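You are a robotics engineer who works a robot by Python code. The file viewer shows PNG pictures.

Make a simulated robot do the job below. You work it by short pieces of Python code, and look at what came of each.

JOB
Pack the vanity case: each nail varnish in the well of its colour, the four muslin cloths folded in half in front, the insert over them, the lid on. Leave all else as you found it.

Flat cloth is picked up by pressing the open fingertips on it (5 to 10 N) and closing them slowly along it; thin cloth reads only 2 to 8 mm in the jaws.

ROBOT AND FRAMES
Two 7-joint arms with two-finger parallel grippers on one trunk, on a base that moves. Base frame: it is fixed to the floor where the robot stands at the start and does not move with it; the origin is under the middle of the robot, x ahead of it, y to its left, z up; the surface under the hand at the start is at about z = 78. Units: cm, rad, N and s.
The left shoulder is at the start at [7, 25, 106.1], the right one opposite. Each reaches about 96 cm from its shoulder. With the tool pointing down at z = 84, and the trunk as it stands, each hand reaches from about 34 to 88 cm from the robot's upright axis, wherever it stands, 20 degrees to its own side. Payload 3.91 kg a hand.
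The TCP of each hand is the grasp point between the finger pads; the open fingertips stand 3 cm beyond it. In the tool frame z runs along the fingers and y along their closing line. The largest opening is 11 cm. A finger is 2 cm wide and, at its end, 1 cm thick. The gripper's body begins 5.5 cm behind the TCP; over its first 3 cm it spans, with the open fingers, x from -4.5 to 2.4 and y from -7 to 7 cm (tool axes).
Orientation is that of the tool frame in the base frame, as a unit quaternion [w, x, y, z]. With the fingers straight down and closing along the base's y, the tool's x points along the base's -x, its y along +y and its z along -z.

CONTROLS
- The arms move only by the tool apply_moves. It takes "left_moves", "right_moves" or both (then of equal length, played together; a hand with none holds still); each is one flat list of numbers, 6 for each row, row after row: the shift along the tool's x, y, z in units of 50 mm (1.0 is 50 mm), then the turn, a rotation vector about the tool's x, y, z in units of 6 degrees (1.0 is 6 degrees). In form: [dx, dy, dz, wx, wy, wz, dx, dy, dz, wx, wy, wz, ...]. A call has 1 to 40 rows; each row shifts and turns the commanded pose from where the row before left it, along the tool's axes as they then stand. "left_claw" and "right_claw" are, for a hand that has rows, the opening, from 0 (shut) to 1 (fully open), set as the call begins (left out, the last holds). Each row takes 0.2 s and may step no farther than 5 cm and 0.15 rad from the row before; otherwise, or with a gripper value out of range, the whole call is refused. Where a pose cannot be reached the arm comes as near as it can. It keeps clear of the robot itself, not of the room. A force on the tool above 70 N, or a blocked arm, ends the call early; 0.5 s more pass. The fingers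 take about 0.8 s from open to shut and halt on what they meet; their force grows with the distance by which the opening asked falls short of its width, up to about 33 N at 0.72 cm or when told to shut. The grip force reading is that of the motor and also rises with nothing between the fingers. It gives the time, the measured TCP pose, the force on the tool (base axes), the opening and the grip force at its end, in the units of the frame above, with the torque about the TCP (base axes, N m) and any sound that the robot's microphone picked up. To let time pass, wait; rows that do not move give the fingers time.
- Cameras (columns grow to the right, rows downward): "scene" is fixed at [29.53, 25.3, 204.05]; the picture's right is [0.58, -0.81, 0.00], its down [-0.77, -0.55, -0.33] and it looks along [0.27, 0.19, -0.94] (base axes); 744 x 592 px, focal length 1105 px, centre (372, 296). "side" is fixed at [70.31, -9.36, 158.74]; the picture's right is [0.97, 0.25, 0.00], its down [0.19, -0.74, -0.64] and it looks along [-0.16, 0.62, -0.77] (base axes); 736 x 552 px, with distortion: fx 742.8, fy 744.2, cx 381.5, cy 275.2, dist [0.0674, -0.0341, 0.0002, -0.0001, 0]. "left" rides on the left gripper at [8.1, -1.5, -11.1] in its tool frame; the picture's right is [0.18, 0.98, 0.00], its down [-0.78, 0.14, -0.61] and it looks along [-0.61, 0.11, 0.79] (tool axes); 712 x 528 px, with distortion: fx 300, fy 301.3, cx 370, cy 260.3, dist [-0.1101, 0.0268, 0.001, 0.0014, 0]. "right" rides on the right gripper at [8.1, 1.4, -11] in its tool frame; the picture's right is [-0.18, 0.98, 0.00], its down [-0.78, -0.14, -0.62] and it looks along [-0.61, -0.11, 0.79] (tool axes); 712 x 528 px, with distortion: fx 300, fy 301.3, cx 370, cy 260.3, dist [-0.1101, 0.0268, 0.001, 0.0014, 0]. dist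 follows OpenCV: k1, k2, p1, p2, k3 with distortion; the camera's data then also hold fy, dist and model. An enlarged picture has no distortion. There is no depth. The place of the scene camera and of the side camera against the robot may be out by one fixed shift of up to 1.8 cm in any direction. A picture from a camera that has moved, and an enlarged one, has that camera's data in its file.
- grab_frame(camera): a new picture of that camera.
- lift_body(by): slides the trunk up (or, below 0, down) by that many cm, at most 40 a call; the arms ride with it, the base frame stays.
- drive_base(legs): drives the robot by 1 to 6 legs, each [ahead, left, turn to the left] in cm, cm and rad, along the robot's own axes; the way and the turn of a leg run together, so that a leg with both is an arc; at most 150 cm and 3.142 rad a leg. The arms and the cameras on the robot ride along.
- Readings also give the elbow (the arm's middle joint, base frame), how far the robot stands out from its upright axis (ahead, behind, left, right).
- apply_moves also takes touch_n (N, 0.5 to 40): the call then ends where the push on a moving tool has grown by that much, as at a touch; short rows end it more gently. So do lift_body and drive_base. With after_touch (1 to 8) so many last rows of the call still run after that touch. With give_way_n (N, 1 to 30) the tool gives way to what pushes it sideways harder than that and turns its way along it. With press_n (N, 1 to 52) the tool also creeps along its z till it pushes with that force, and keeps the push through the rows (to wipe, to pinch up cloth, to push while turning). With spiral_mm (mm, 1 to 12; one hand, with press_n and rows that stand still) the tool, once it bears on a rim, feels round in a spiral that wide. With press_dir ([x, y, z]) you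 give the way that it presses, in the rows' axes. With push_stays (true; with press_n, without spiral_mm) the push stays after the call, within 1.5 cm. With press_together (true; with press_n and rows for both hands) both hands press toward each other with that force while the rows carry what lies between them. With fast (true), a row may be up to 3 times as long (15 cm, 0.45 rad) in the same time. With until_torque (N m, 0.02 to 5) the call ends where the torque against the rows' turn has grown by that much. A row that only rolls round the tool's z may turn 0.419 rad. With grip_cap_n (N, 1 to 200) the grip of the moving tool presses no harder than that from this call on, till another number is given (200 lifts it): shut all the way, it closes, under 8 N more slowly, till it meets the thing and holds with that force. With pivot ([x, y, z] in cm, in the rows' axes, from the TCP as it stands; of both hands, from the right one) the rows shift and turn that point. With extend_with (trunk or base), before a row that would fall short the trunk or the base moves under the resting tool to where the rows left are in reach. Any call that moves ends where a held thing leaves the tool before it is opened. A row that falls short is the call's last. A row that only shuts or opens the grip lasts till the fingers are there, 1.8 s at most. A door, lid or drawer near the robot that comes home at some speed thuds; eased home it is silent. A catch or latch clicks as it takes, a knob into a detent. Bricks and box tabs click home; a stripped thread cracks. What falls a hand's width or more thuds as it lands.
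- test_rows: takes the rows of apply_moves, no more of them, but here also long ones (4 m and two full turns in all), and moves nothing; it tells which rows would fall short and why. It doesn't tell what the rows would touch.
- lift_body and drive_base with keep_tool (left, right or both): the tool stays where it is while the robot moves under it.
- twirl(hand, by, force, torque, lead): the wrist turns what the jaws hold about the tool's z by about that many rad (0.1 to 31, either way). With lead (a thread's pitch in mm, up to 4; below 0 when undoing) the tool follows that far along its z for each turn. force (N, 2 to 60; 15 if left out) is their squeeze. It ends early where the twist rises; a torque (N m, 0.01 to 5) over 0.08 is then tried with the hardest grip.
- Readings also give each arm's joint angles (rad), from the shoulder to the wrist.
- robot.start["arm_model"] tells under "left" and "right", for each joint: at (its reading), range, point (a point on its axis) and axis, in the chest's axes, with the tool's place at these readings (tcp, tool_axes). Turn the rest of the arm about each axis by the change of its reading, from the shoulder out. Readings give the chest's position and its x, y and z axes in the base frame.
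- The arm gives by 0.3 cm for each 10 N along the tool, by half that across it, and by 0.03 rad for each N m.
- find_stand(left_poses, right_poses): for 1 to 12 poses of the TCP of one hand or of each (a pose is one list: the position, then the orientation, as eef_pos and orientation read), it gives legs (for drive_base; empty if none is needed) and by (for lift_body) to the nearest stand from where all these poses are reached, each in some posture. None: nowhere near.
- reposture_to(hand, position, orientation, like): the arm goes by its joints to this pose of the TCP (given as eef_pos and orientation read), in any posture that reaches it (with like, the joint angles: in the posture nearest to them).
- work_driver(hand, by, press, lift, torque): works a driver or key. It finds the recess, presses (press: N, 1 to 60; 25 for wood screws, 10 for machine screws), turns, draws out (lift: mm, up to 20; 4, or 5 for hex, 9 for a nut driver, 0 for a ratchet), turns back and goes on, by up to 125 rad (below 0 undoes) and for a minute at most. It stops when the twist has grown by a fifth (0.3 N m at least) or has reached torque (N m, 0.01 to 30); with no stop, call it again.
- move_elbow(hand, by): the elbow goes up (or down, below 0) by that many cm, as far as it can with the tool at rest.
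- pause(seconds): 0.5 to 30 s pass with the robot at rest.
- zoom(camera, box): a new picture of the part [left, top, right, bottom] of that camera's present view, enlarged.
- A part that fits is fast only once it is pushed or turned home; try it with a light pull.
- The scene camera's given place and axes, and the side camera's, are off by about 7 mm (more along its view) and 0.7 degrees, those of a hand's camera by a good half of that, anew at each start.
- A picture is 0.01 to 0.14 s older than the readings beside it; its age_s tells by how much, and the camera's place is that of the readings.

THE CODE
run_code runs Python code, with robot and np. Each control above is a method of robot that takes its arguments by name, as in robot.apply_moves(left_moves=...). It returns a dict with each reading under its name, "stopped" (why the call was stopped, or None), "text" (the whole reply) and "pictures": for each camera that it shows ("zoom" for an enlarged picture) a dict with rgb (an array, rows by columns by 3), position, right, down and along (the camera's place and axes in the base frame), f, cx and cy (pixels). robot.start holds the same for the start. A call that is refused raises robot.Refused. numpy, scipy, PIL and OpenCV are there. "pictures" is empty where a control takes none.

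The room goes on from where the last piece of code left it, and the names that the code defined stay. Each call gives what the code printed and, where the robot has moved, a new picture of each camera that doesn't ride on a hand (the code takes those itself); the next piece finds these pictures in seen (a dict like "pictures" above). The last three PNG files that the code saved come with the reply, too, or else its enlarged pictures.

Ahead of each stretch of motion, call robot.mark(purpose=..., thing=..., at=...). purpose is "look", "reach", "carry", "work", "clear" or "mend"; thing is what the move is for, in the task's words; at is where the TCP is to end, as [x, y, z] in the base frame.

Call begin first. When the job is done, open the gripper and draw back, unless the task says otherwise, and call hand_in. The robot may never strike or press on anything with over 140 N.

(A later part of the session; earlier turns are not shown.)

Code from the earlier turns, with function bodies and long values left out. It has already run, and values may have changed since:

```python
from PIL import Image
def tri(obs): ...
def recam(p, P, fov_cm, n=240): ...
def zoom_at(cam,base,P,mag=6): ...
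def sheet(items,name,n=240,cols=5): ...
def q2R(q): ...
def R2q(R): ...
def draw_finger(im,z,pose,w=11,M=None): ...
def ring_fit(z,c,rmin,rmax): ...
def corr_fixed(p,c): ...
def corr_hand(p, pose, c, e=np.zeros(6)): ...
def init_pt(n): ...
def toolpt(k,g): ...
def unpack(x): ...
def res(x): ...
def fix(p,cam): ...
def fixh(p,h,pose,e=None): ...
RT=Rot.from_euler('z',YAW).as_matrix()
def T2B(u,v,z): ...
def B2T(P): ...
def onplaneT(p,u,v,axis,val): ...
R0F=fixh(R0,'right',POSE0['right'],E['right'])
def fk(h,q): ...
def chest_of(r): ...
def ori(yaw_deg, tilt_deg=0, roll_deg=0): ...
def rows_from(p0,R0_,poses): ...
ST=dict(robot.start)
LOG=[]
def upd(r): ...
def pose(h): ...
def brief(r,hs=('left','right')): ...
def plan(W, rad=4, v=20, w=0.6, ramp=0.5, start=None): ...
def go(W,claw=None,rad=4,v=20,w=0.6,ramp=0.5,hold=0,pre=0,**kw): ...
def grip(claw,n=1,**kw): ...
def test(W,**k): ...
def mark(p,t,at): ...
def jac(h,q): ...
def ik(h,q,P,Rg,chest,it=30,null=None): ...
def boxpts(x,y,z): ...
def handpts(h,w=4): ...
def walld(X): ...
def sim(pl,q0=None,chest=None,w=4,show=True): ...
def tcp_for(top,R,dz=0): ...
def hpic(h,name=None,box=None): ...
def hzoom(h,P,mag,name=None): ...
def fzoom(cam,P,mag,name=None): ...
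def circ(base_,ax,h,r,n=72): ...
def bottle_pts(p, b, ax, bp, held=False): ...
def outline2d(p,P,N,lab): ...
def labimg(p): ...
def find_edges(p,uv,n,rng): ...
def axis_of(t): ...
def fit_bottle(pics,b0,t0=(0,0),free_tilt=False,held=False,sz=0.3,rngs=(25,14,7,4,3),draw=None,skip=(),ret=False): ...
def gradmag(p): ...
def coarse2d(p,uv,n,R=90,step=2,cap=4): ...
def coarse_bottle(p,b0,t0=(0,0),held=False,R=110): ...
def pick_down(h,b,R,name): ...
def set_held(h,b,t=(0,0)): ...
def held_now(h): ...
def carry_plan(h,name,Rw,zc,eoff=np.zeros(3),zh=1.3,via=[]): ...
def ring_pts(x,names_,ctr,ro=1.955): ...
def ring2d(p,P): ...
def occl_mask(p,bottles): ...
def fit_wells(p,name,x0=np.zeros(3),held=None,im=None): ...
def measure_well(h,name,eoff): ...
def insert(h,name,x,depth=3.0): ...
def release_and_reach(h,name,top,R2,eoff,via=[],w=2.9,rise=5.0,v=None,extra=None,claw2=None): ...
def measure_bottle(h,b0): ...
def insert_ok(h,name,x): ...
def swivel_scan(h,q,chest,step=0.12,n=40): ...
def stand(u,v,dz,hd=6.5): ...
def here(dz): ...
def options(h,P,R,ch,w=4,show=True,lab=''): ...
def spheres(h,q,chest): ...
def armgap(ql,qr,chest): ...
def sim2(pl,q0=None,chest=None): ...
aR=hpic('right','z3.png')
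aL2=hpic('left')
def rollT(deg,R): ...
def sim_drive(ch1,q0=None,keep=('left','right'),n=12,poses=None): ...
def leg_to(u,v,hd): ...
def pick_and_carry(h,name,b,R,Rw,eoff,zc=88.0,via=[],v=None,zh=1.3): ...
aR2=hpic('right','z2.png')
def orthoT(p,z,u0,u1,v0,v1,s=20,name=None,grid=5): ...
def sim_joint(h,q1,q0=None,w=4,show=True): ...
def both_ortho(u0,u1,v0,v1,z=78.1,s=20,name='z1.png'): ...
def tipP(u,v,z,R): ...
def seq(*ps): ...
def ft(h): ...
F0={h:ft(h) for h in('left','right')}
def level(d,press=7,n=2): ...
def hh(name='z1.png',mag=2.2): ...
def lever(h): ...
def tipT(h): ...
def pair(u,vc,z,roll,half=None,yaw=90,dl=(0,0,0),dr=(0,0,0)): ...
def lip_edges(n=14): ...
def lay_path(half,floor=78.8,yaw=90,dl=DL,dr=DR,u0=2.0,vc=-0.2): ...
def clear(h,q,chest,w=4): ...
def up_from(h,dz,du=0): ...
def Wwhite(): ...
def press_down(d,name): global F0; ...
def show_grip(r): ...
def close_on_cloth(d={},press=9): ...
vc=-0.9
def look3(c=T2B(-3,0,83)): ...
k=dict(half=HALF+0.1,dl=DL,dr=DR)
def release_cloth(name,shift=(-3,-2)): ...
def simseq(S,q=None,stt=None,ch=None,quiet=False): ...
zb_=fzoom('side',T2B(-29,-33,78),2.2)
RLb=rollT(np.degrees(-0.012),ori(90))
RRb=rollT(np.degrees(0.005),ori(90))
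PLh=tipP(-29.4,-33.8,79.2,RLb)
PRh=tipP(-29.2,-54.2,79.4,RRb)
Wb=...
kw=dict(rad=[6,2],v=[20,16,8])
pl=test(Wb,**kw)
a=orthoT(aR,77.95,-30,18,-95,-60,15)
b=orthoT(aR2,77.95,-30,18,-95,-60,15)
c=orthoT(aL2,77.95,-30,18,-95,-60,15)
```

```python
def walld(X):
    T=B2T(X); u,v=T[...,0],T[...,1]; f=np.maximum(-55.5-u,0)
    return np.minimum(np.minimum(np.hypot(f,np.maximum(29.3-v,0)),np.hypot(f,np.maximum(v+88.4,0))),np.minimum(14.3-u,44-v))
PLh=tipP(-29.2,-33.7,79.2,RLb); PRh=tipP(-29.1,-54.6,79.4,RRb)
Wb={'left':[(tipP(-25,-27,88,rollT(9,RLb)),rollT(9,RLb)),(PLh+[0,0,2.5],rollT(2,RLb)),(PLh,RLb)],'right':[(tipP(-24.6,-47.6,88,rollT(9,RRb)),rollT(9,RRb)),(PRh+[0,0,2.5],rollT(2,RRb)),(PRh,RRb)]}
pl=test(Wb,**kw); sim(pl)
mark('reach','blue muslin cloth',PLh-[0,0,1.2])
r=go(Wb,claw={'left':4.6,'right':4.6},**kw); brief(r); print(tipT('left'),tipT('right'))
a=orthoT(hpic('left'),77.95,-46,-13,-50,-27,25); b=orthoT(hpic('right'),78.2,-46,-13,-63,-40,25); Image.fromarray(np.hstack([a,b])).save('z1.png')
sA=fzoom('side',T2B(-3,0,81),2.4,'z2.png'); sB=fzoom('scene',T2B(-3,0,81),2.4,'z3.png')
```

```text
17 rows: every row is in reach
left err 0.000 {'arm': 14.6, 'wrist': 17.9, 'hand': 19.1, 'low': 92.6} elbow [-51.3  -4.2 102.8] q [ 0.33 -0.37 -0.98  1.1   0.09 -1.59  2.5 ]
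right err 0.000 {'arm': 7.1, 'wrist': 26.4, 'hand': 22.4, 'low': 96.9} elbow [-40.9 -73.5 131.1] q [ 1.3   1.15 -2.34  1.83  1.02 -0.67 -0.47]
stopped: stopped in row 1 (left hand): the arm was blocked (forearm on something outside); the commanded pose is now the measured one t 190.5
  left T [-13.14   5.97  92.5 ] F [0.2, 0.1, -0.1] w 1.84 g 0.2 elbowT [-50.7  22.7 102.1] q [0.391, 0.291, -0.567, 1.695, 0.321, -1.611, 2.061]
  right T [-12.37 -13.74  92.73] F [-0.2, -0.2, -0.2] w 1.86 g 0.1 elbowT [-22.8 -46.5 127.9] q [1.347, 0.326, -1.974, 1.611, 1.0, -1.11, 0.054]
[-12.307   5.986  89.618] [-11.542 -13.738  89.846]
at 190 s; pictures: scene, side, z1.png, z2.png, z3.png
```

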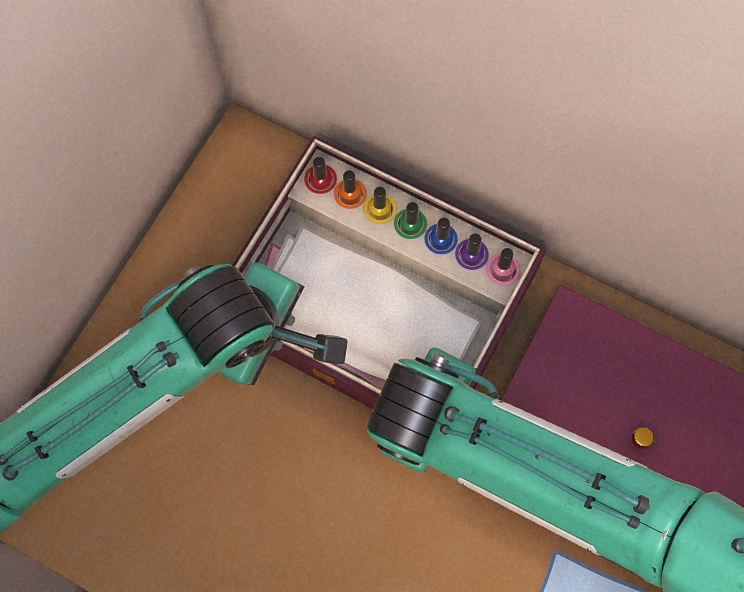

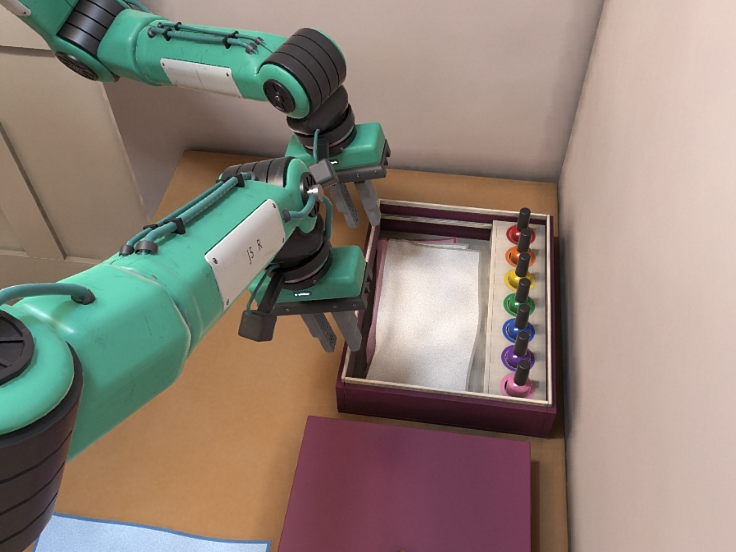

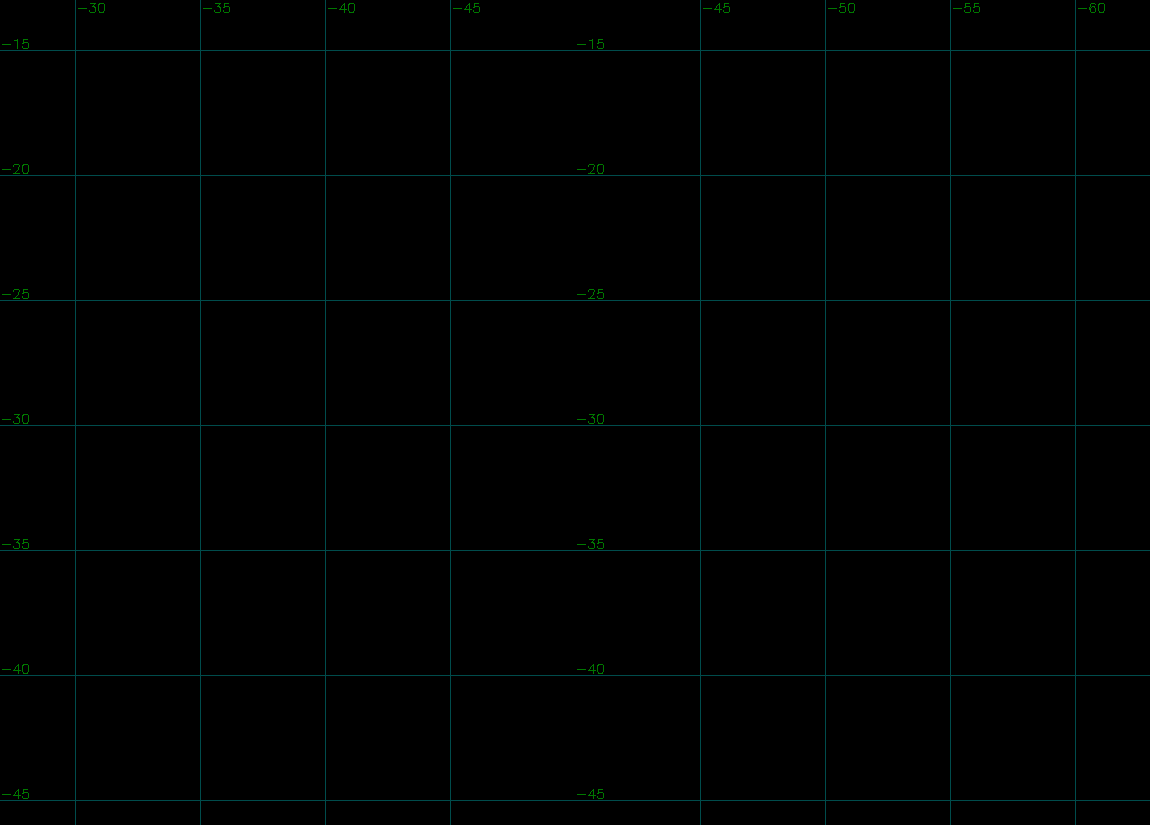

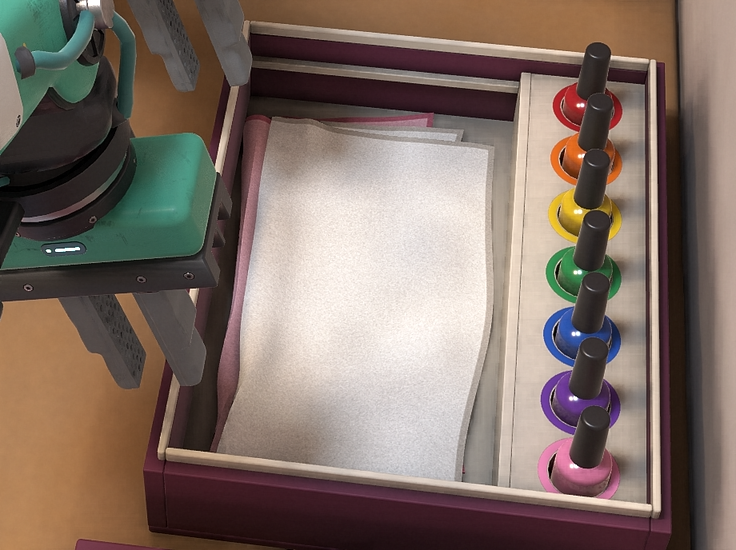

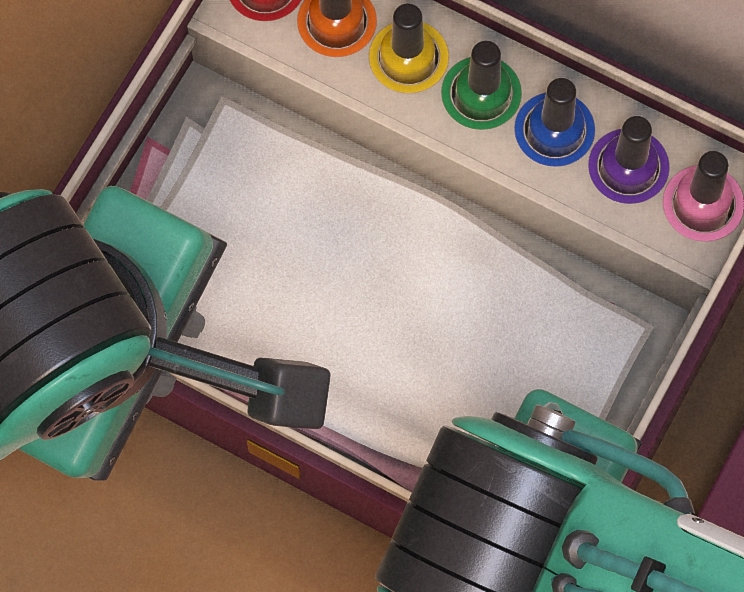

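```python
print(LOG[-1]['text'][:260]); print(ST['robot x, y, heading'],ST['chest position'])
mark('mend','left elbow off the wall',pose('left')[0])
r=upd(robot.move_elbow(hand='left',by=-2.8)); brief(r,['left'])
def sim(pl,q0=None,chest=None,w=4,show=True):
    out={}
    for h in pl:
        q=np.array(q0[h] if q0 and h in q0 else ST[h+'_joint angles']); ch=chest or chest_of(ST); m={};em=0; Q=[]
        for P,R in pl[h]:
            q,e=ik(h,q,P,R,ch); em=max(em,e); c=clear(h,q,ch,w); Q.append(q)
            for k_ in('arm','wrist','hand','low'): m[k_]=min(m.get(k_,1e9),c[k_])
        out[h]=q; Q=np.array(Q); A=np.abs(Q).max(0)
        if show: print(h[0],'e%.3f'%em,' '.join('%s %.1f'%(k_,x) for k_,x in m.items()),'elb',c['elbow'].round(0),'J2min %.2f J3 %.2f J4 %.2f..%.2f J6 %.2f J7 %.2f'%(Q[:,1].min(),A[2],Q[:,3].min(),A[3],A[5],A[6]))
    return out
def ride(stt,ch0,ch1_):
    return {h:(ch1_[0]+ch1_[1]@ch0[1].T@(P-ch0[0]),ch1_[1]@ch0[1].T@R) for h,(P,R) in stt.items()}
def simrun(steps,q=None):
    ch=chest_of(ST); q=q or {}; q={h:np.array(q.get(h,ST[h+'_joint angles'])) for h in('left','right')}; stt={h:pose(h) for h in q}
    for s in steps:
        if s[0]=='drive':
            c1=stand(*s[1]); stt=ride(stt,ch,c1); ch=c1; print('drive',s[1],[B2T(stt[h][0]).round(0) for h in stt],[round(clear(h,q[h],ch)['arm'],1) for h in q])
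        else:
            pl=plan(seq(*s[1]),start=stt); print(s[0]); q2=sim(pl,q,ch); sim2(pl,q,ch); q=q2; stt=s[1][-1]
    return q
hf=dict(half=10.3)
steps=[('drive',(-70.3,-36,31.1,0)),('hover',[pair(-29.3,-44.3,82,3,**hf),pair(-29.3,-44.3,78,0,**hf)]),('lift',[pair(-29.3,-44.3,81,0,**hf),pair(-28,-44,92,12,**hf),pair(-22,-42,97,20,**hf)]),('drive',(-70.3,-16,31.1,16)),('lay',[pair(2.5,0,97.8,15,**hf),pair(2.5,0,91,15,**hf),pair(-7.5,0,83,16,**hf),pair(-7.5,0,90,16,**hf)])]
for qq in swivel_scan('right',ST['right_joint angles'],chest_of(ST),0.15):
    c=clear('right',qq,chest_of(ST))
    if c['elbow'][2]<106 and qq[1]>-0.15: print('=== right elbow',c['elbow'].round(1),qq.round(2)); simrun(steps,{'right':qq})
```

```text
in -0.01 J3 0.46 J4 1.06..2.08 J6 1.90 J7 2.08
r e0.000 arm 13.3 wrist 12.4 hand 8.2 low 99.4 elb [-33. -41. 107.] J2min 0.11 J3 0.94 J4 1.11..2.05 J6 1.72 J7 0.72
arm gap min 4.1 end 4.3
=== right elbow [-38.9 -43.5 103.9] [ 0.54  0.2  -0.86  1.61  0.31 -1.65 -0.63]
drive (-70.3, -36, 31.1, 0) [array([-10., -27.,  93.]), array([-14., -47.,  93.])] [np.float64(25.5), np.float64(11.0)]
hover
l e0.000 arm 25.8 wrist 25.3 hand 20.2 low 90.5 elb [-61. -15.  97.] J2min -0.04 J3 0.46 J4 1.69..1.82 J6 1.76 J7 2.12
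r e0.000 arm 2.3 wrist 28.3 hand 23.0 low 95.4 elb [-57. -79. 102.] J2min 0.20 J3 0.89 J4 1.61..1.82 J6 1.65 J7 0.83
arm gap min 3.4 end 4.3
lift
l e0.000 arm 34.9 wrist 38.5 hand 33.3 low 90.5 elb [-55. -14.  98.] J2min -0.04 J3 0.51 J4 1.73..2.10 J6 1.90 J7 2.13
r e0.000 arm 0.6 wrist 28.4 hand 23.0 low 95.5 elb [-51. -79. 105.] J2min 0.44 J3 0.88 J4 1.75..2.08 J6 1.75 J7 0.82
arm gap min 4.3 end 4.3
drive (-70.3, -16, 31.1, 16) [array([-26.,   1., 100.]), array([-20., -19., 100.])] [np.float64(13.9), np.float64(29.2)]
lay
l e0.000 arm 7.7 wrist 13.2 hand 8.2 low 91.0 elb [-49.  15. 102.] J2min -0.01 J3 0.46 J4 1.06..2.08 J6 1.90 J7 2.08
r e0.000 arm 13.3 wrist 12.4 hand 8.2 low 97.8 elb [-35. -40. 106.] J2min 0.07 J3 0.85 J4 1.11..2.05 J6 1.75 J7 0.77
arm gap min 4.1 end 4.3
=== right elbow [-40.6 -41.9 102.7] [ 0.49  0.15 -0.78  1.61  0.24 -1.67 -0.7 ]
drive (-70.3, -36, 31.1, 0) [array([-10., -27.,  93.]), array([-14., -47.,  93.])] [np.float64(25.5), np.float64(13.0)]
hover
l e0.000 arm 25.8 wrist 25.3 hand 20.2 low 90.5 elb [-61. -15.  97.] J2min -0.04 J3 0.46 J4 1.69..1.82 J6 1.76 J7 2.12
r e0.000 arm 4.6 wrist 28.3 hand 23.0 low 94.1 elb [-59. -77. 101.] J2min 0.16 J3 0.79 J4 1.61..1.82 J6 1.68 J7 0.90
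arm gap min 3.4 end 4.3
lift
l e0.000 arm 34.9 wrist 38.5 hand 33.3 low 90.5 elb [-55. -14.  98.] J2min -0.04 J3 0.51 J4 1.73..2.10 J6 1.90 J7 2.13
r e0.000 arm 3.0 wrist 28.3 hand 23.0 low 94.2 elb [-53. -77. 103.] J2min 0.38 J3 0.79 J4 1.75..2.08 J6 1.79 J7 0.89
arm gap min 4.3 end 4.3
drive (-70.3, -16, 31.1, 16) [array([-26.,   1., 100.]), array([-20., -19., 100.])] [np.float64(13.9), np.float64(31.0)]
lay
l e0.000 arm 7.7 wrist 13.2 hand 8.2 low 91.0 elb [-49.  15. 102.] J2min -0.01 J3 0.46 J4 1.06..2.08 J6 1.90 J7 2.08
r e0.000 arm 13.3 wrist 12.5 hand 8.2 low 96.1 elb [-37. -39. 104.] J2min 0.04 J3 0.76 J4 1.11..2.05 J6 1.79 J7 0.82
arm gap min 4.1 end 4.3
=== right elbow [-42.2 -40.1 101.7] [ 0.44  0.1  -0.7   1.61  0.16 -1.68 -0.77]
drive (-70.3, -36, 31.1, 0) [array([-10., -27.,  93.]), array([-14., -47.,  93.])] [np.float64(25.5), np.float64(15.1)]
hover
l e0.000 arm 25.8 wrist 25.3 hand 20.2 low 90.5 elb [-61. -15.  97.] J2min -0.04 J3 0.46 J4 1.69..1.82 J6 1.76 J7 2.12
r e0.000 arm 7.3 wrist 28.3 hand 23.0 low 93.0 elb [-60. -75. 100.] J2min 0.11 J3 0.70 J4 1.61..1.82 J6 1.70 J7 0.98
arm gap min 3.4 end 4.3
lift
l e0.000 arm 34.9 wrist 38.5 hand 33.3 low 90.5 elb [-55. -14.  98.] J2min -0.04 J3 0.51 J4 1.73..2.10 J6 1.90 J7 2.13
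r e0.000 arm 5.8 wrist 28.3 hand 23.0 low 93.0 elb [-54. -75. 101.] J2min 0.32 J3 0.69 J4 1.75..2.08 J6 1.82 J7 0.97
arm gap min 4.3 end 4.3
drive (-70.3, -16, 31.1, 16) [array([-26.,   1., 100.]), array([-20., -19., 100.])] [np.float64(13.9), np.float64(33.0)]
lay
l e0.000 arm 7.7 wrist 13.2 hand 8.2 low 91.0 elb [-49.  15. 102.] J2min -0.01 J3 0.46 J4 1.06..2.08 J6 1.90 J7 2.08
r e0.000 arm 13.3 wrist 12.6 hand 8.2 low 94.5 elb [-38. -37. 103.] J2min 0.00 J3 0.68 J4 1.11..2.05 J6 1.81 J7 0.90
arm gap min 4.1 end 4.3
=== right elbow [-43.9 -38.2 100.9] [ 0.4   0.05 -0.63  1.61  0.09 -1.69 -0.85]
drive (-70.3, -36, 31.1, 0) [array([-10., -27.,  93.]), array([-14., -47.,  93.])] [np.float64(25.5), np.float64(17.3)]
hover
l e0.000 arm 25.8 wrist 25.3 hand 20.2 low 90.5 elb [-61. -15.  97.] J2min -0.04 J3 0.46 J4 1.69..1.82 J6 1.76 J7 2.12
r e0.000 arm 10.3 wrist 28.2 hand 23.0 low 92.0 elb [-62. -72.  99.] J2min 0.05 J3 0.63 J4 1.61..1.82 J6 1.72 J7 1.06
arm gap min 3.4 end 4.3
lift
l e0.000 arm 34.9 wrist 38.5 hand 33.3 low 90.5 elb [-55. -14.  98.] J2min -0.04 J3 0.51 J4 1.73..2.10 J6 1.90 J7 2.13
r e0.000 arm 8.9 wrist 28.2 hand 23.0 low 92.0 elb [-56. -72. 100.] J2min 0.25 J3 0.61 J4 1.75..2.08 J6 1.84 J7 1.05
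arm gap min 4.3 end 4.3
drive (-70.3, -16, 31.1, 16) [array([-26.,   1., 100.]), array([-20., -19., 100.])] [np.float64(13.9), np.float64(35.2)]
lay
l e0.000 arm 7.7 wrist 13.2 hand 8.2 low 91.0 elb [-49.  15. 102.] J2min -0.01 J3 0.46 J4 1.06..2.08 J6 1.90 J7 2.08
r e0.000 arm 13.3 wrist 12.6 hand 8.2 low 93.3 elb [-40. -35. 103.] J2min -0.04 J3 0.60 J4 1.11..2.05 J6 1.83 J7 0.99
arm gap min 4.1 end 4.3
=== right elbow [-45.5 -36.1 100.3] [ 0.36 -0.01 -0.55  1.61  0.01 -1.7  -0.92]
drive (-70.3, -36, 31.1, 0) [array([-10., -27.,  93.]), array([-14., -47.,  93.])] [np.float64(25.5), np.float64(19.7)]
hover
l e0.000 arm 25.8 wrist 25.3 hand 20.2 low 90.5 elb [-61. -15.  97.] J2min -0.04 J3 0.46 J4 1.69..1.82 J6 1.76 J7 2.12
r e0.000 arm 13.3 wrist 28.1 hand 23.0 low 91.2 elb [-63. -70.  98.] J2min -0.01 J3 0.55 J4 1.61..1.82 J6 1.74 J7 1.14
arm gap min 3.4 end 4.3
lift
l e0.000 arm 34.9 wrist 38.5 hand 33.3 low 90.5 elb [-55. -14.  98.] J2min -0.04 J3 0.51 J4 1.73..2.10 J6 1.90 J7 2.13
r e0.000 arm 12.1 wrist 28.1 hand 23.0 low 91.2 elb [-57. -69.  99.] J2min 0.18 J3 0.54 J4 1.75..2.08 J6 1.86 J7 1.14
arm gap min 4.3 end 4.3
drive (-70.3, -16, 31.1, 16) [array([-26.,   1., 100.]), array([-20., -19., 100.])] [np.float64(13.9), np.float64(36.4)]
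lay
l e0.000 arm 7.7 wrist 13.2 hand 8.2 low 91.0 elb [-49.  15. 102.] J2min -0.01 J3 0.46 J4 1.06..2.08 J6 1.90 J7 2.08
r e0.000 arm 13.3 wrist 12.7 hand 8.2 low 92.3 elb [-41. -33. 102.] J2min -0.08 J3 0.53 J4 1.11..2.05 J6 1.85 J7 1.08
arm gap min 4.1 end 4.3
=== right elbow [-47.  -33.9  99.9] [ 0.32 -0.08 -0.48  1.61 -0.07 -1.7  -1.  ]
drive (-70.3, -36, 31.1, 0) [array([-10., -27.,  93.]), array([-14., -47.,  93.])] [np.float64(25.5), np.float64(21.2)]
hover
l e0.000 arm 25.8 wrist 25.3 hand 20.2 low 90.5 elb [-61. -15.  97.] J2min -0.04 J3 0.46 J4 1.69..1.82 J6 1.76 J7 2.12
r e0.000 arm 16.4 wrist 28.1 hand 23.0 low 90.7 elb [-64. -67.  97.] J2min -0.07 J3 0.48 J4 1.61..1.82 J6 1.75 J7 1.23
arm gap min 3.4 end 4.3
lift
l e0.000 arm 34.9 wrist 38.5 hand 33.3 low 90.5 elb [-55. -14.  98.] J2min -0.04 J3 0.51 J4 1.73..2.10 J6 1.90 J7 2.13
r e0.000 arm 15.5 wrist 28.1 hand 23.0 low 90.7 elb [-58. -66.  98.] J2min 0.10 J3 0.47 J4 1.75..2.08 J6 1.87 J7 1.22
arm gap min 4.3 end 4.3
drive (-70.3, -16, 31.1, 16) [array([-26.,   1., 100.]), array([-20., -19., 100.])] [np.float64(13.9), np.float64(36.4)]
lay
l e0.000 arm 7.7 wrist 13.2 hand 8.2 low 91.0 elb [-49.  15. 102.] J2min -0.01 J3 0.46 J4 1.06..2.08 J6 1.90 J7 2.08
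r e0.000 arm 13.3 wrist 12.8 hand 8.2 low 91.5 elb [-43. -31. 102.] J2min -0.13 J3 0.47 J4 1.11..2.05 J6 1.86 J7 1.18
arm gap min 4.1 end 4.3
=== right elbow [-48.4 -31.6  99.8] [ 0.29 -0.14 -0.41  1.61 -0.15 -1.69 -1.08]
drive (-70.3, -36, 31.1, 0) [array([-10., -27.,  93.]), array([-14., -47.,  93.])] [np.float64(25.5), np.float64(22.0)]
hover
l e0.000 arm 25.8 wrist 25.3 hand 20.2 low 90.5 elb [-61. -15.  97.] J2min -0.04 J3 0.46 J4 1.69..1.82 J6 1.76 J7 2.12
r e0.000 arm 19.5 wrist 28.0 hand 23.0 low 90.4 elb [-65. -64.  97.] J2min -0.14 J3 0.41 J4 1.61..1.82 J6 1.76 J7 1.31
arm gap min 3.4 end 4.3
lift
l e0.000 arm 34.9 wrist 38.5 hand 33.3 low 90.5 elb [-55. -14.  98.] J2min -0.04 J3 0.51 J4 1.73..2.10 J6 1.90 J7 2.13
r e0.000 arm 18.9 wrist 28.0 hand 23.0 low 90.4 elb [-59. -63.  98.] J2min 0.02 J3 0.41 J4 1.75..2.08 J6 1.87 J7 1.31
arm gap min 4.3 end 4.3
drive (-70.3, -16, 31.1, 16) [array([-26.,   1., 100.]), array([-20., -19., 100.])] [np.float64(13.9), np.float64(36.4)]
lay
l e0.000 arm 7.7 wrist 13.2 hand 8.2 low 91.0 elb [-49.  15. 102.] J2min -0.01 J3 0.46 J4 1.06..2.08 J6 1.90 J7 2.08
r e0.000 arm 13.3 wrist 12.8 hand 8.2 low 91.1 elb [-44. -29. 102.] J2min -0.18 J3 0.41 J4 1.11..2.05 J6 1.86 J7 1.28
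arm gap min 4.1 end 4.3
at 192 s; pictures: scene, side
```

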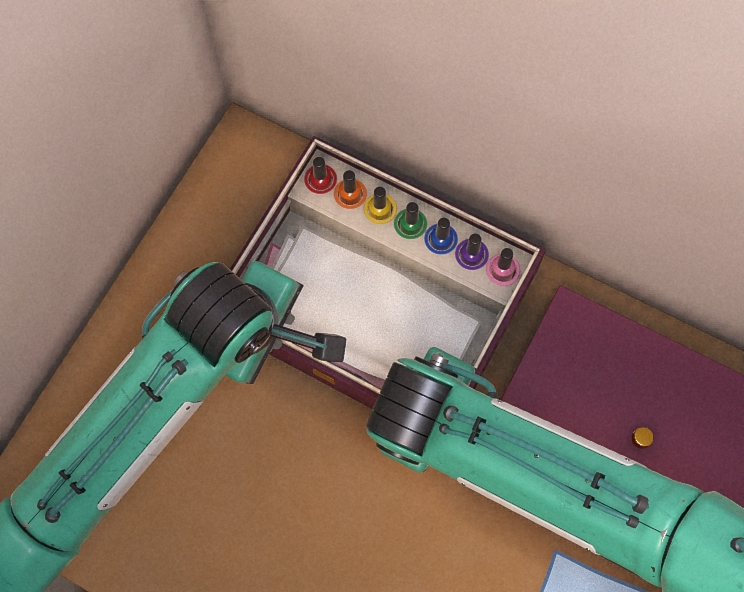

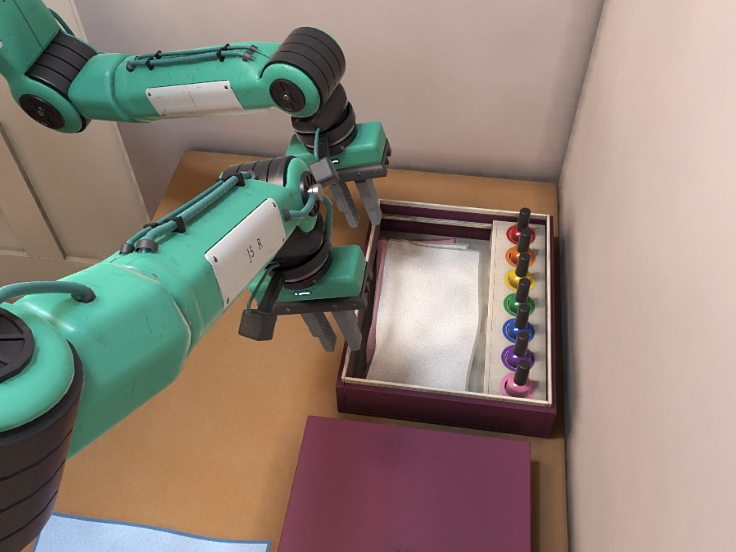

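```python
brief(r,['left'])
mark('reach','blue muslin cloth',PLh-[0,0,1.2])
r=upd(robot.move_elbow(hand='right',by=-27.1)); brief(r,['right'])
if ST['right_elbow'][2]>101.6:
    r=upd(robot.move_elbow(hand='right',by=100.8-ST['right_elbow'][2])); brief(r,['right'])
steps[2]=('lift',[pair(-29.3,-44.3,81,0,**hf),pair(-28,-44,92,15,**hf),pair(-22,-42,97,24,**hf)])
simrun(steps); print(leg_to(-70.7,-36,0))
```

```text
stopped: None t 191.6
  left T [-13.11   6.    92.48] F [0.3, 0.1, -0.1] w 1.84 g 0.0 elbowT [-52.8  15.1  99.6] q [0.295, 0.094, -0.335, 1.693, 0.119, -1.662, 1.826]
stopped: None t 193.9
  right T [-12.4  -13.71  92.63] F [0.0, -0.3, -0.5] w 1.86 g 0.2 elbowT [-44.  -38.1 100.9] q [0.4, 0.044, -0.623, 1.607, 0.087, -1.695, -0.85]
drive (-70.3, -36, 31.1, 0) [array([-10., -27.,  93.]), array([-14., -47.,  93.])] [np.float64(25.5), np.float64(17.4)]
hover
l e0.000 arm 25.7 wrist 25.3 hand 20.2 low 90.5 elb [-61. -15.  97.] J2min -0.04 J3 0.46 J4 1.69..1.82 J6 1.76 J7 2.12
r e0.000 arm 10.3 wrist 28.2 hand 23.0 low 92.0 elb [-62. -72.  99.] J2min 0.05 J3 0.62 J4 1.61..1.82 J6 1.72 J7 1.06
arm gap min 3.5 end 4.3
lift
l e0.000 arm 34.9 wrist 38.5 hand 33.6 low 90.4 elb [-56. -13.  97.] J2min -0.04 J3 0.53 J4 1.73..2.12 J6 1.85 J7 2.14
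r e0.000 arm 8.8 wrist 28.2 hand 23.0 low 92.0 elb [-57. -72. 100.] J2min 0.27 J3 0.62 J4 1.75..2.11 J6 1.78 J7 1.06
arm gap min 4.3 end 4.3
drive (-70.3, -16, 31.1, 16) [array([-26.,   1., 100.]), array([-21., -19., 100.])] [np.float64(13.9), np.float64(34.4)]
lay
l e0.000 arm 7.6 wrist 13.2 hand 8.2 low 90.8 elb [-49.  15. 102.] J2min -0.00 J3 0.49 J4 1.06..2.11 J6 1.83 J7 2.09
r e0.000 arm 13.3 wrist 12.6 hand 8.2 low 93.0 elb [-40. -35. 103.] J2min -0.05 J3 0.61 J4 1.11..2.08 J6 1.78 J7 0.98
arm gap min 4.1 end 4.3
[0.284751179107466, -21.33691457392416, -0.205]
at 194 s; pictures: scene, side
```

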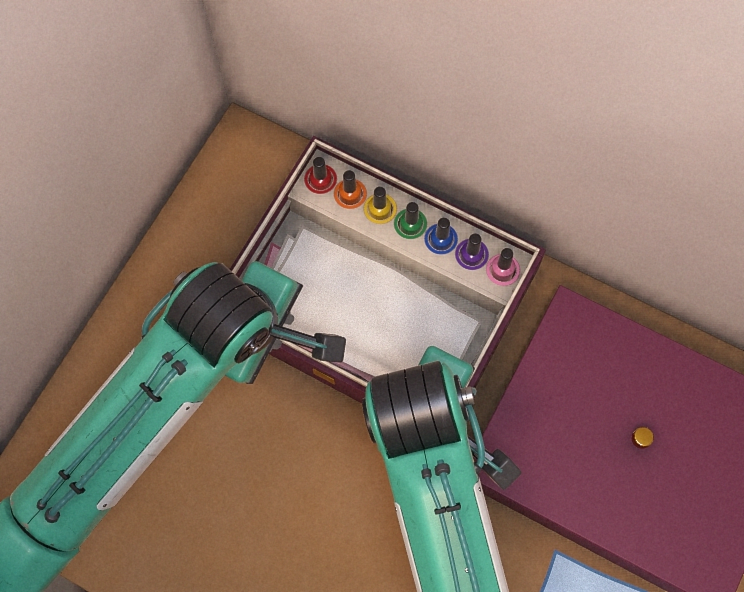

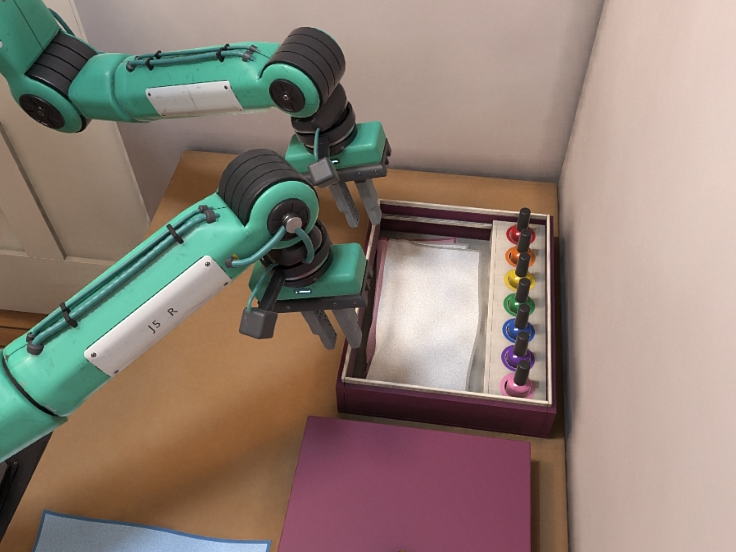

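```python
r=upd(robot.drive_base(legs=[leg_to(-70.7,-36,0)])); brief(r); print(ST['robot x, y, heading'])
Wb={'left':[(tipP(-25,-32.5,86,rollT(7,RLb)),rollT(7,RLb)),(PLh+[0,0,2.5],rollT(2,RLb)),(PLh,RLb)],'right':[(tipP(-25.5,-53.2,86,rollT(7,RRb)),rollT(7,RRb)),(PRh+[0,0,2.5],rollT(2,RRb)),(PRh,RRb)]}
kw=dict(rad=[5,2],v=[18,16,8]); pl=test(Wb,**kw); sim(pl); sim2(pl)
sA=fzoom('side',T2B(-3,0,81),2.4,'z2.png'); sB=fzoom('scene',T2B(-3,0,81),2.4,'z3.png')
```

```text
stopped: None t 196.2
  left T [ -9.91 -27.13  92.45] F [0.3, -0.1, -0.2] w 1.84 g 0.0 elbowT [-47.  -10.3  99.5] q [0.295, 0.094, -0.337, 1.691, 0.117, -1.662, 1.827]
  right T [-13.13 -46.57  92.71] F [0.1, -0.3, -0.3] w 1.86 g 0.0 elbowT [-49.1 -64.1 100.9] q [0.401, 0.045, -0.627, 1.607, 0.087, -1.695, -0.848]
[-0.95, 7.46, 0.007]
11 rows: every row is in reach
l e0.000 arm 25.3 wrist 24.9 hand 19.8 low 90.4 elb [-60. -14.  97.] J2min -0.04 J3 0.46 J4 1.69..1.86 J6 1.81 J7 2.12
r e0.000 arm 9.8 wrist 28.0 hand 22.9 low 92.0 elb [-61. -73.  99.] J2min 0.05 J3 0.63 J4 1.61..1.87 J6 1.75 J7 1.05
arm gap min 3.5 end 4.5
at 196 s; pictures: scene, side, z2.png, z3.png
```

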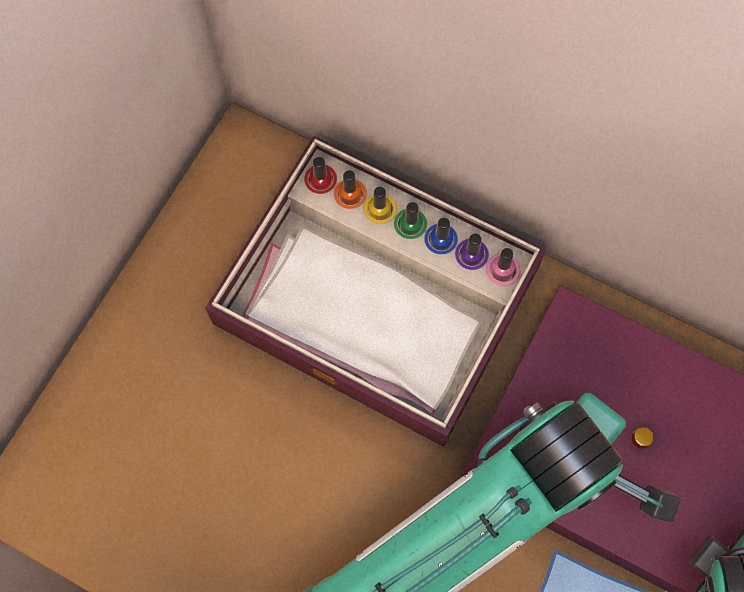

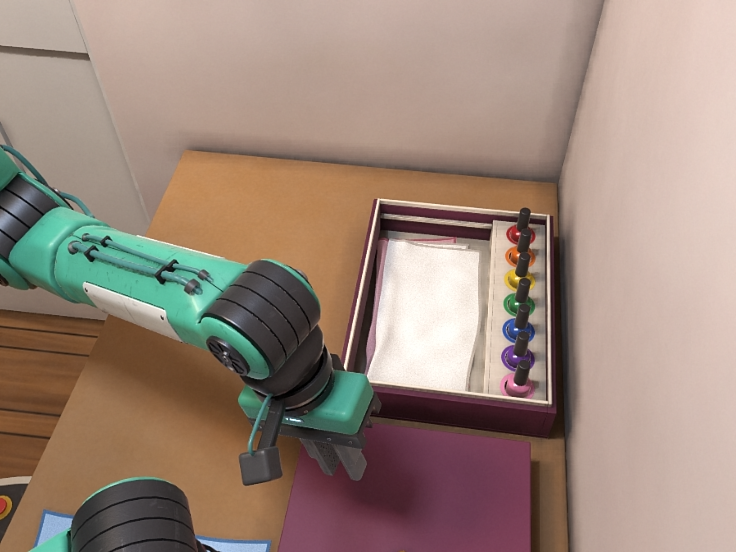

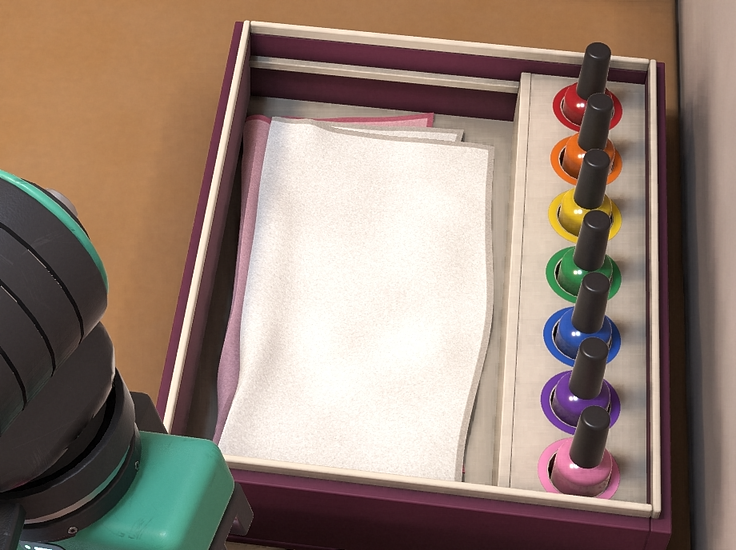

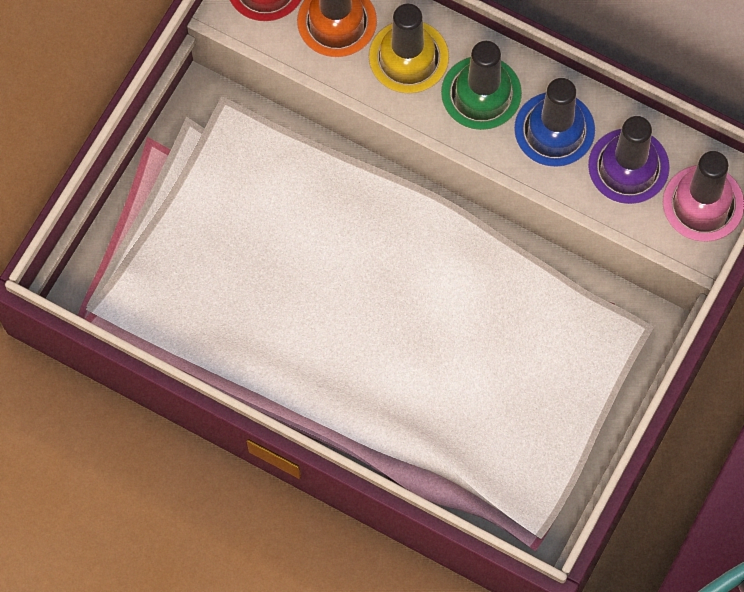

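```python
for lab,a_,b_ in[('white crease L',(272,118),(87,312)),('white FL',(494,146),(222,96)),('white NL',(463,130),(188,117)),('pink NL',(434,113),(149,138))]:
    X,e=tri([(sA,*a_),(sB,*b_)]); print(lab,B2T(X).round(2),e)
mark('reach','blue muslin cloth',PLh-[0,0,1.2])
r=go(Wb,claw={'left':4.6,'right':4.6},**kw); brief(r); print(tipT('left'),tipT('right'))
a=orthoT(hpic('left'),78.0,-46,-13,-50,-27,25); b=orthoT(hpic('right'),78.1,-46,-13,-63,-40,25); Image.fromarray(np.hstack([a,b])).save('z1.png')
```

```text
white crease L [-9.93 12.2  79.44] [0.05, 0.05]
white FL [ 3.36 12.19 78.99] [0.01, 0.01]
white NL [ 1.47 13.08 79.15] [0.01, 0.01]
pink NL [-0.38 14.29 79.04] [0.04, 0.04]
stopped: None t 199.3
  left T [-29.2  -33.75  82.16] F [0.0, 0.5, 0.0] w 4.62 g 0.0 elbowT [-60.6 -14.4  97.2] q [-0.038, -0.038, -0.454, 1.752, -0.052, -1.742, 2.122]
  right T [-29.16 -54.62  82.38] F [-0.1, 0.1, -0.5] w 4.64 g 0.1 elbowT [-61.7 -72.7  98.9] q [0.098, 0.295, -0.599, 1.785, 0.297, -1.686, -1.042]
[-29.222 -33.741  79.16 ] [-29.142 -54.62   79.38 ]
at 199 s; pictures: scene, side, z1.png
```

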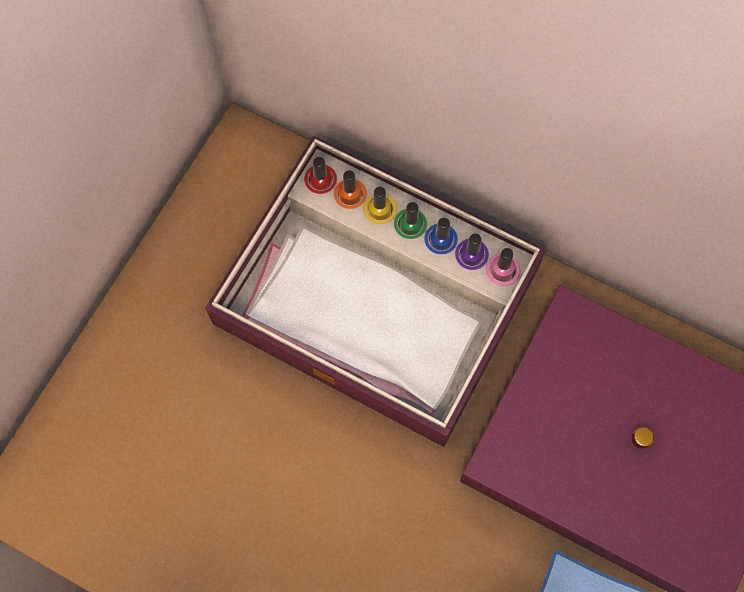

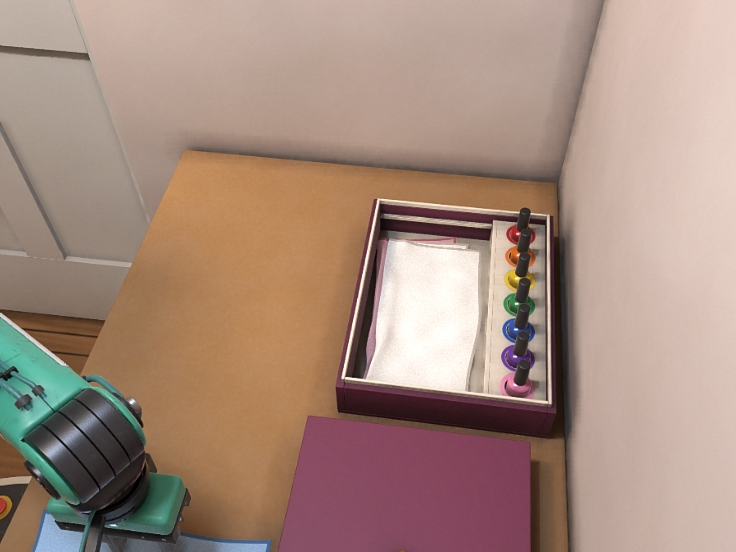

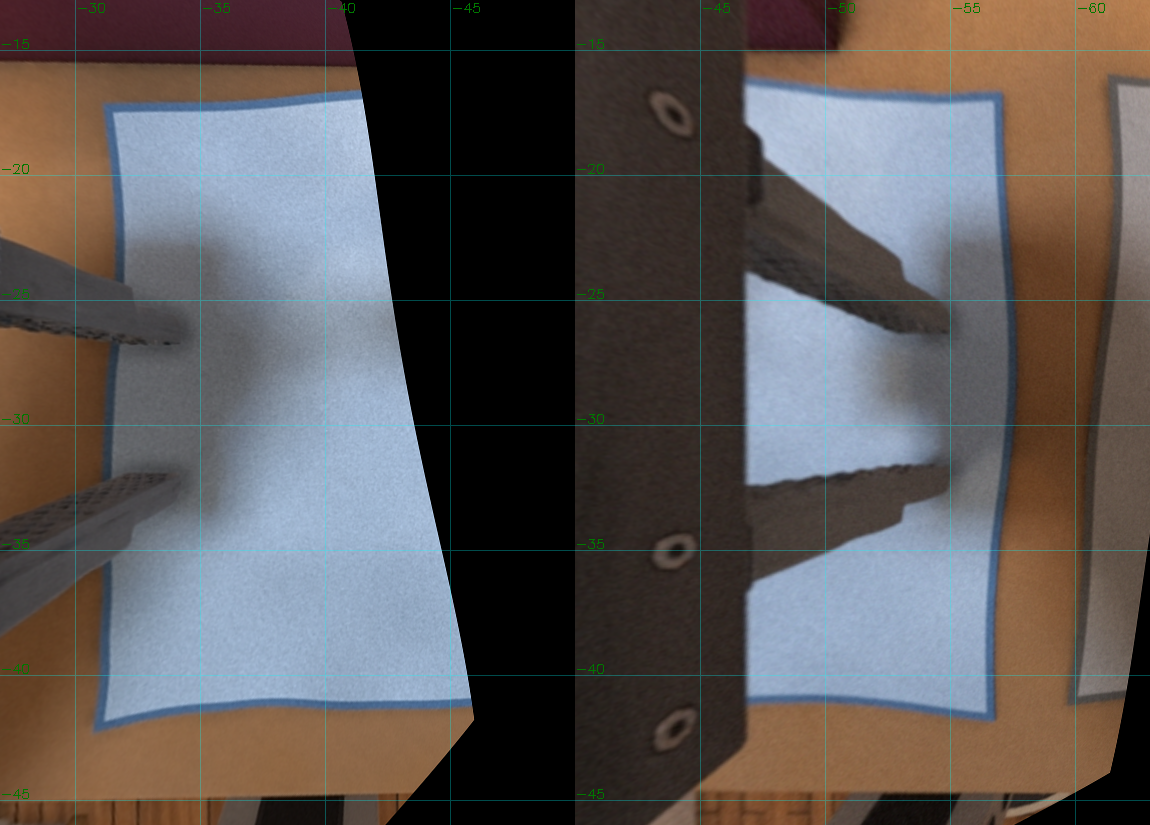

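```python
press_down({'left':(-0.1,0),'right':(0.22,0)},'blue'); print([(pose(h)[1][:,2]@RT).round(4) for h in F0])
```

```text
201.1 None [(array([-29.25, -33.7 ,  77.89]), (0.53, 9.3)), (array([-28.92, -54.59,  78.11]), (0.47, 7.7))]
[array([-0.005,  0.006, -1.   ]), array([ 0.   ,  0.003, -1.   ])]
at 201 s; pictures: scene, side
```

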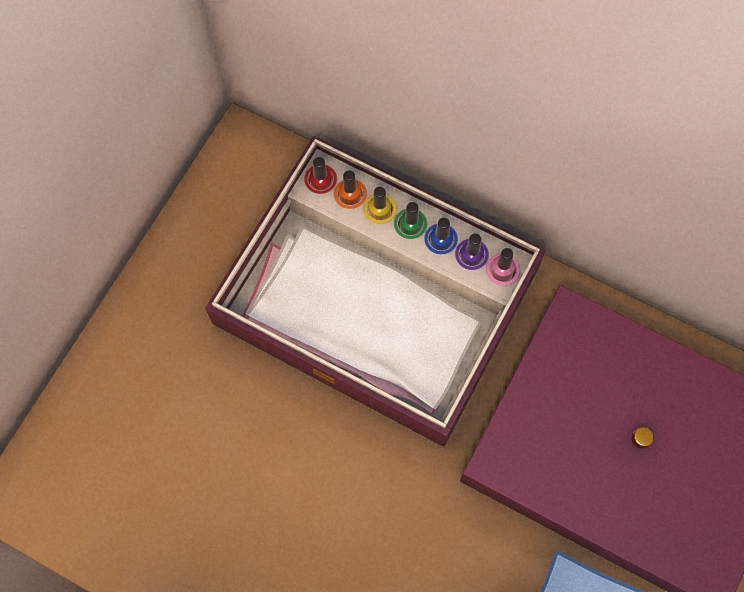

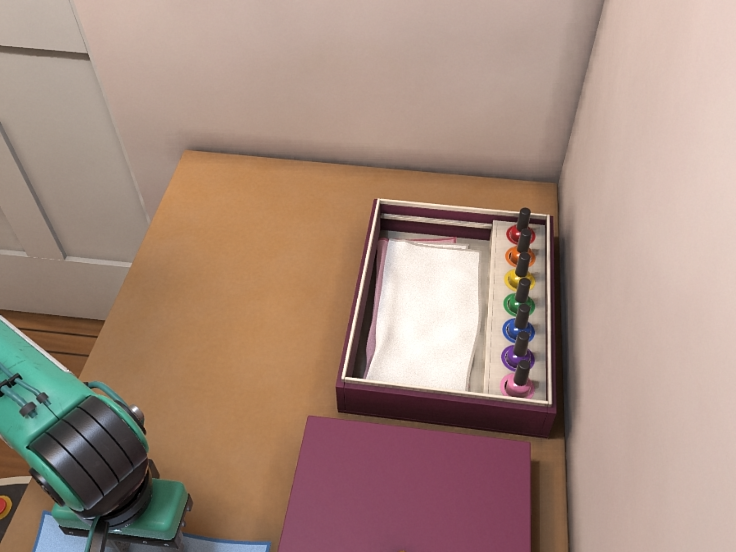

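```python
r=close_on_cloth({'left':-0.0015,'right':-0.0015})
hh(); a=orthoT(hpic('left'),77.9,-46,-13,-50,-27,25); b=orthoT(hpic('right'),78.1,-46,-13,-63,-40,25); Image.fromarray(np.hstack([a,b])).save('z2.png'); print(tipT('left'),tipT('right'))
```

```text
202.7 None [(0.24, 10.2, (-0.09, 7.9), 80.92), (0.24, 33.9, (0.44, 9.9), 81.12)]
[-29.123 -33.762  77.92 ] [-28.816 -54.519  78.12 ]
at 203 s; pictures: scene, side, z1.png, z2.png
```

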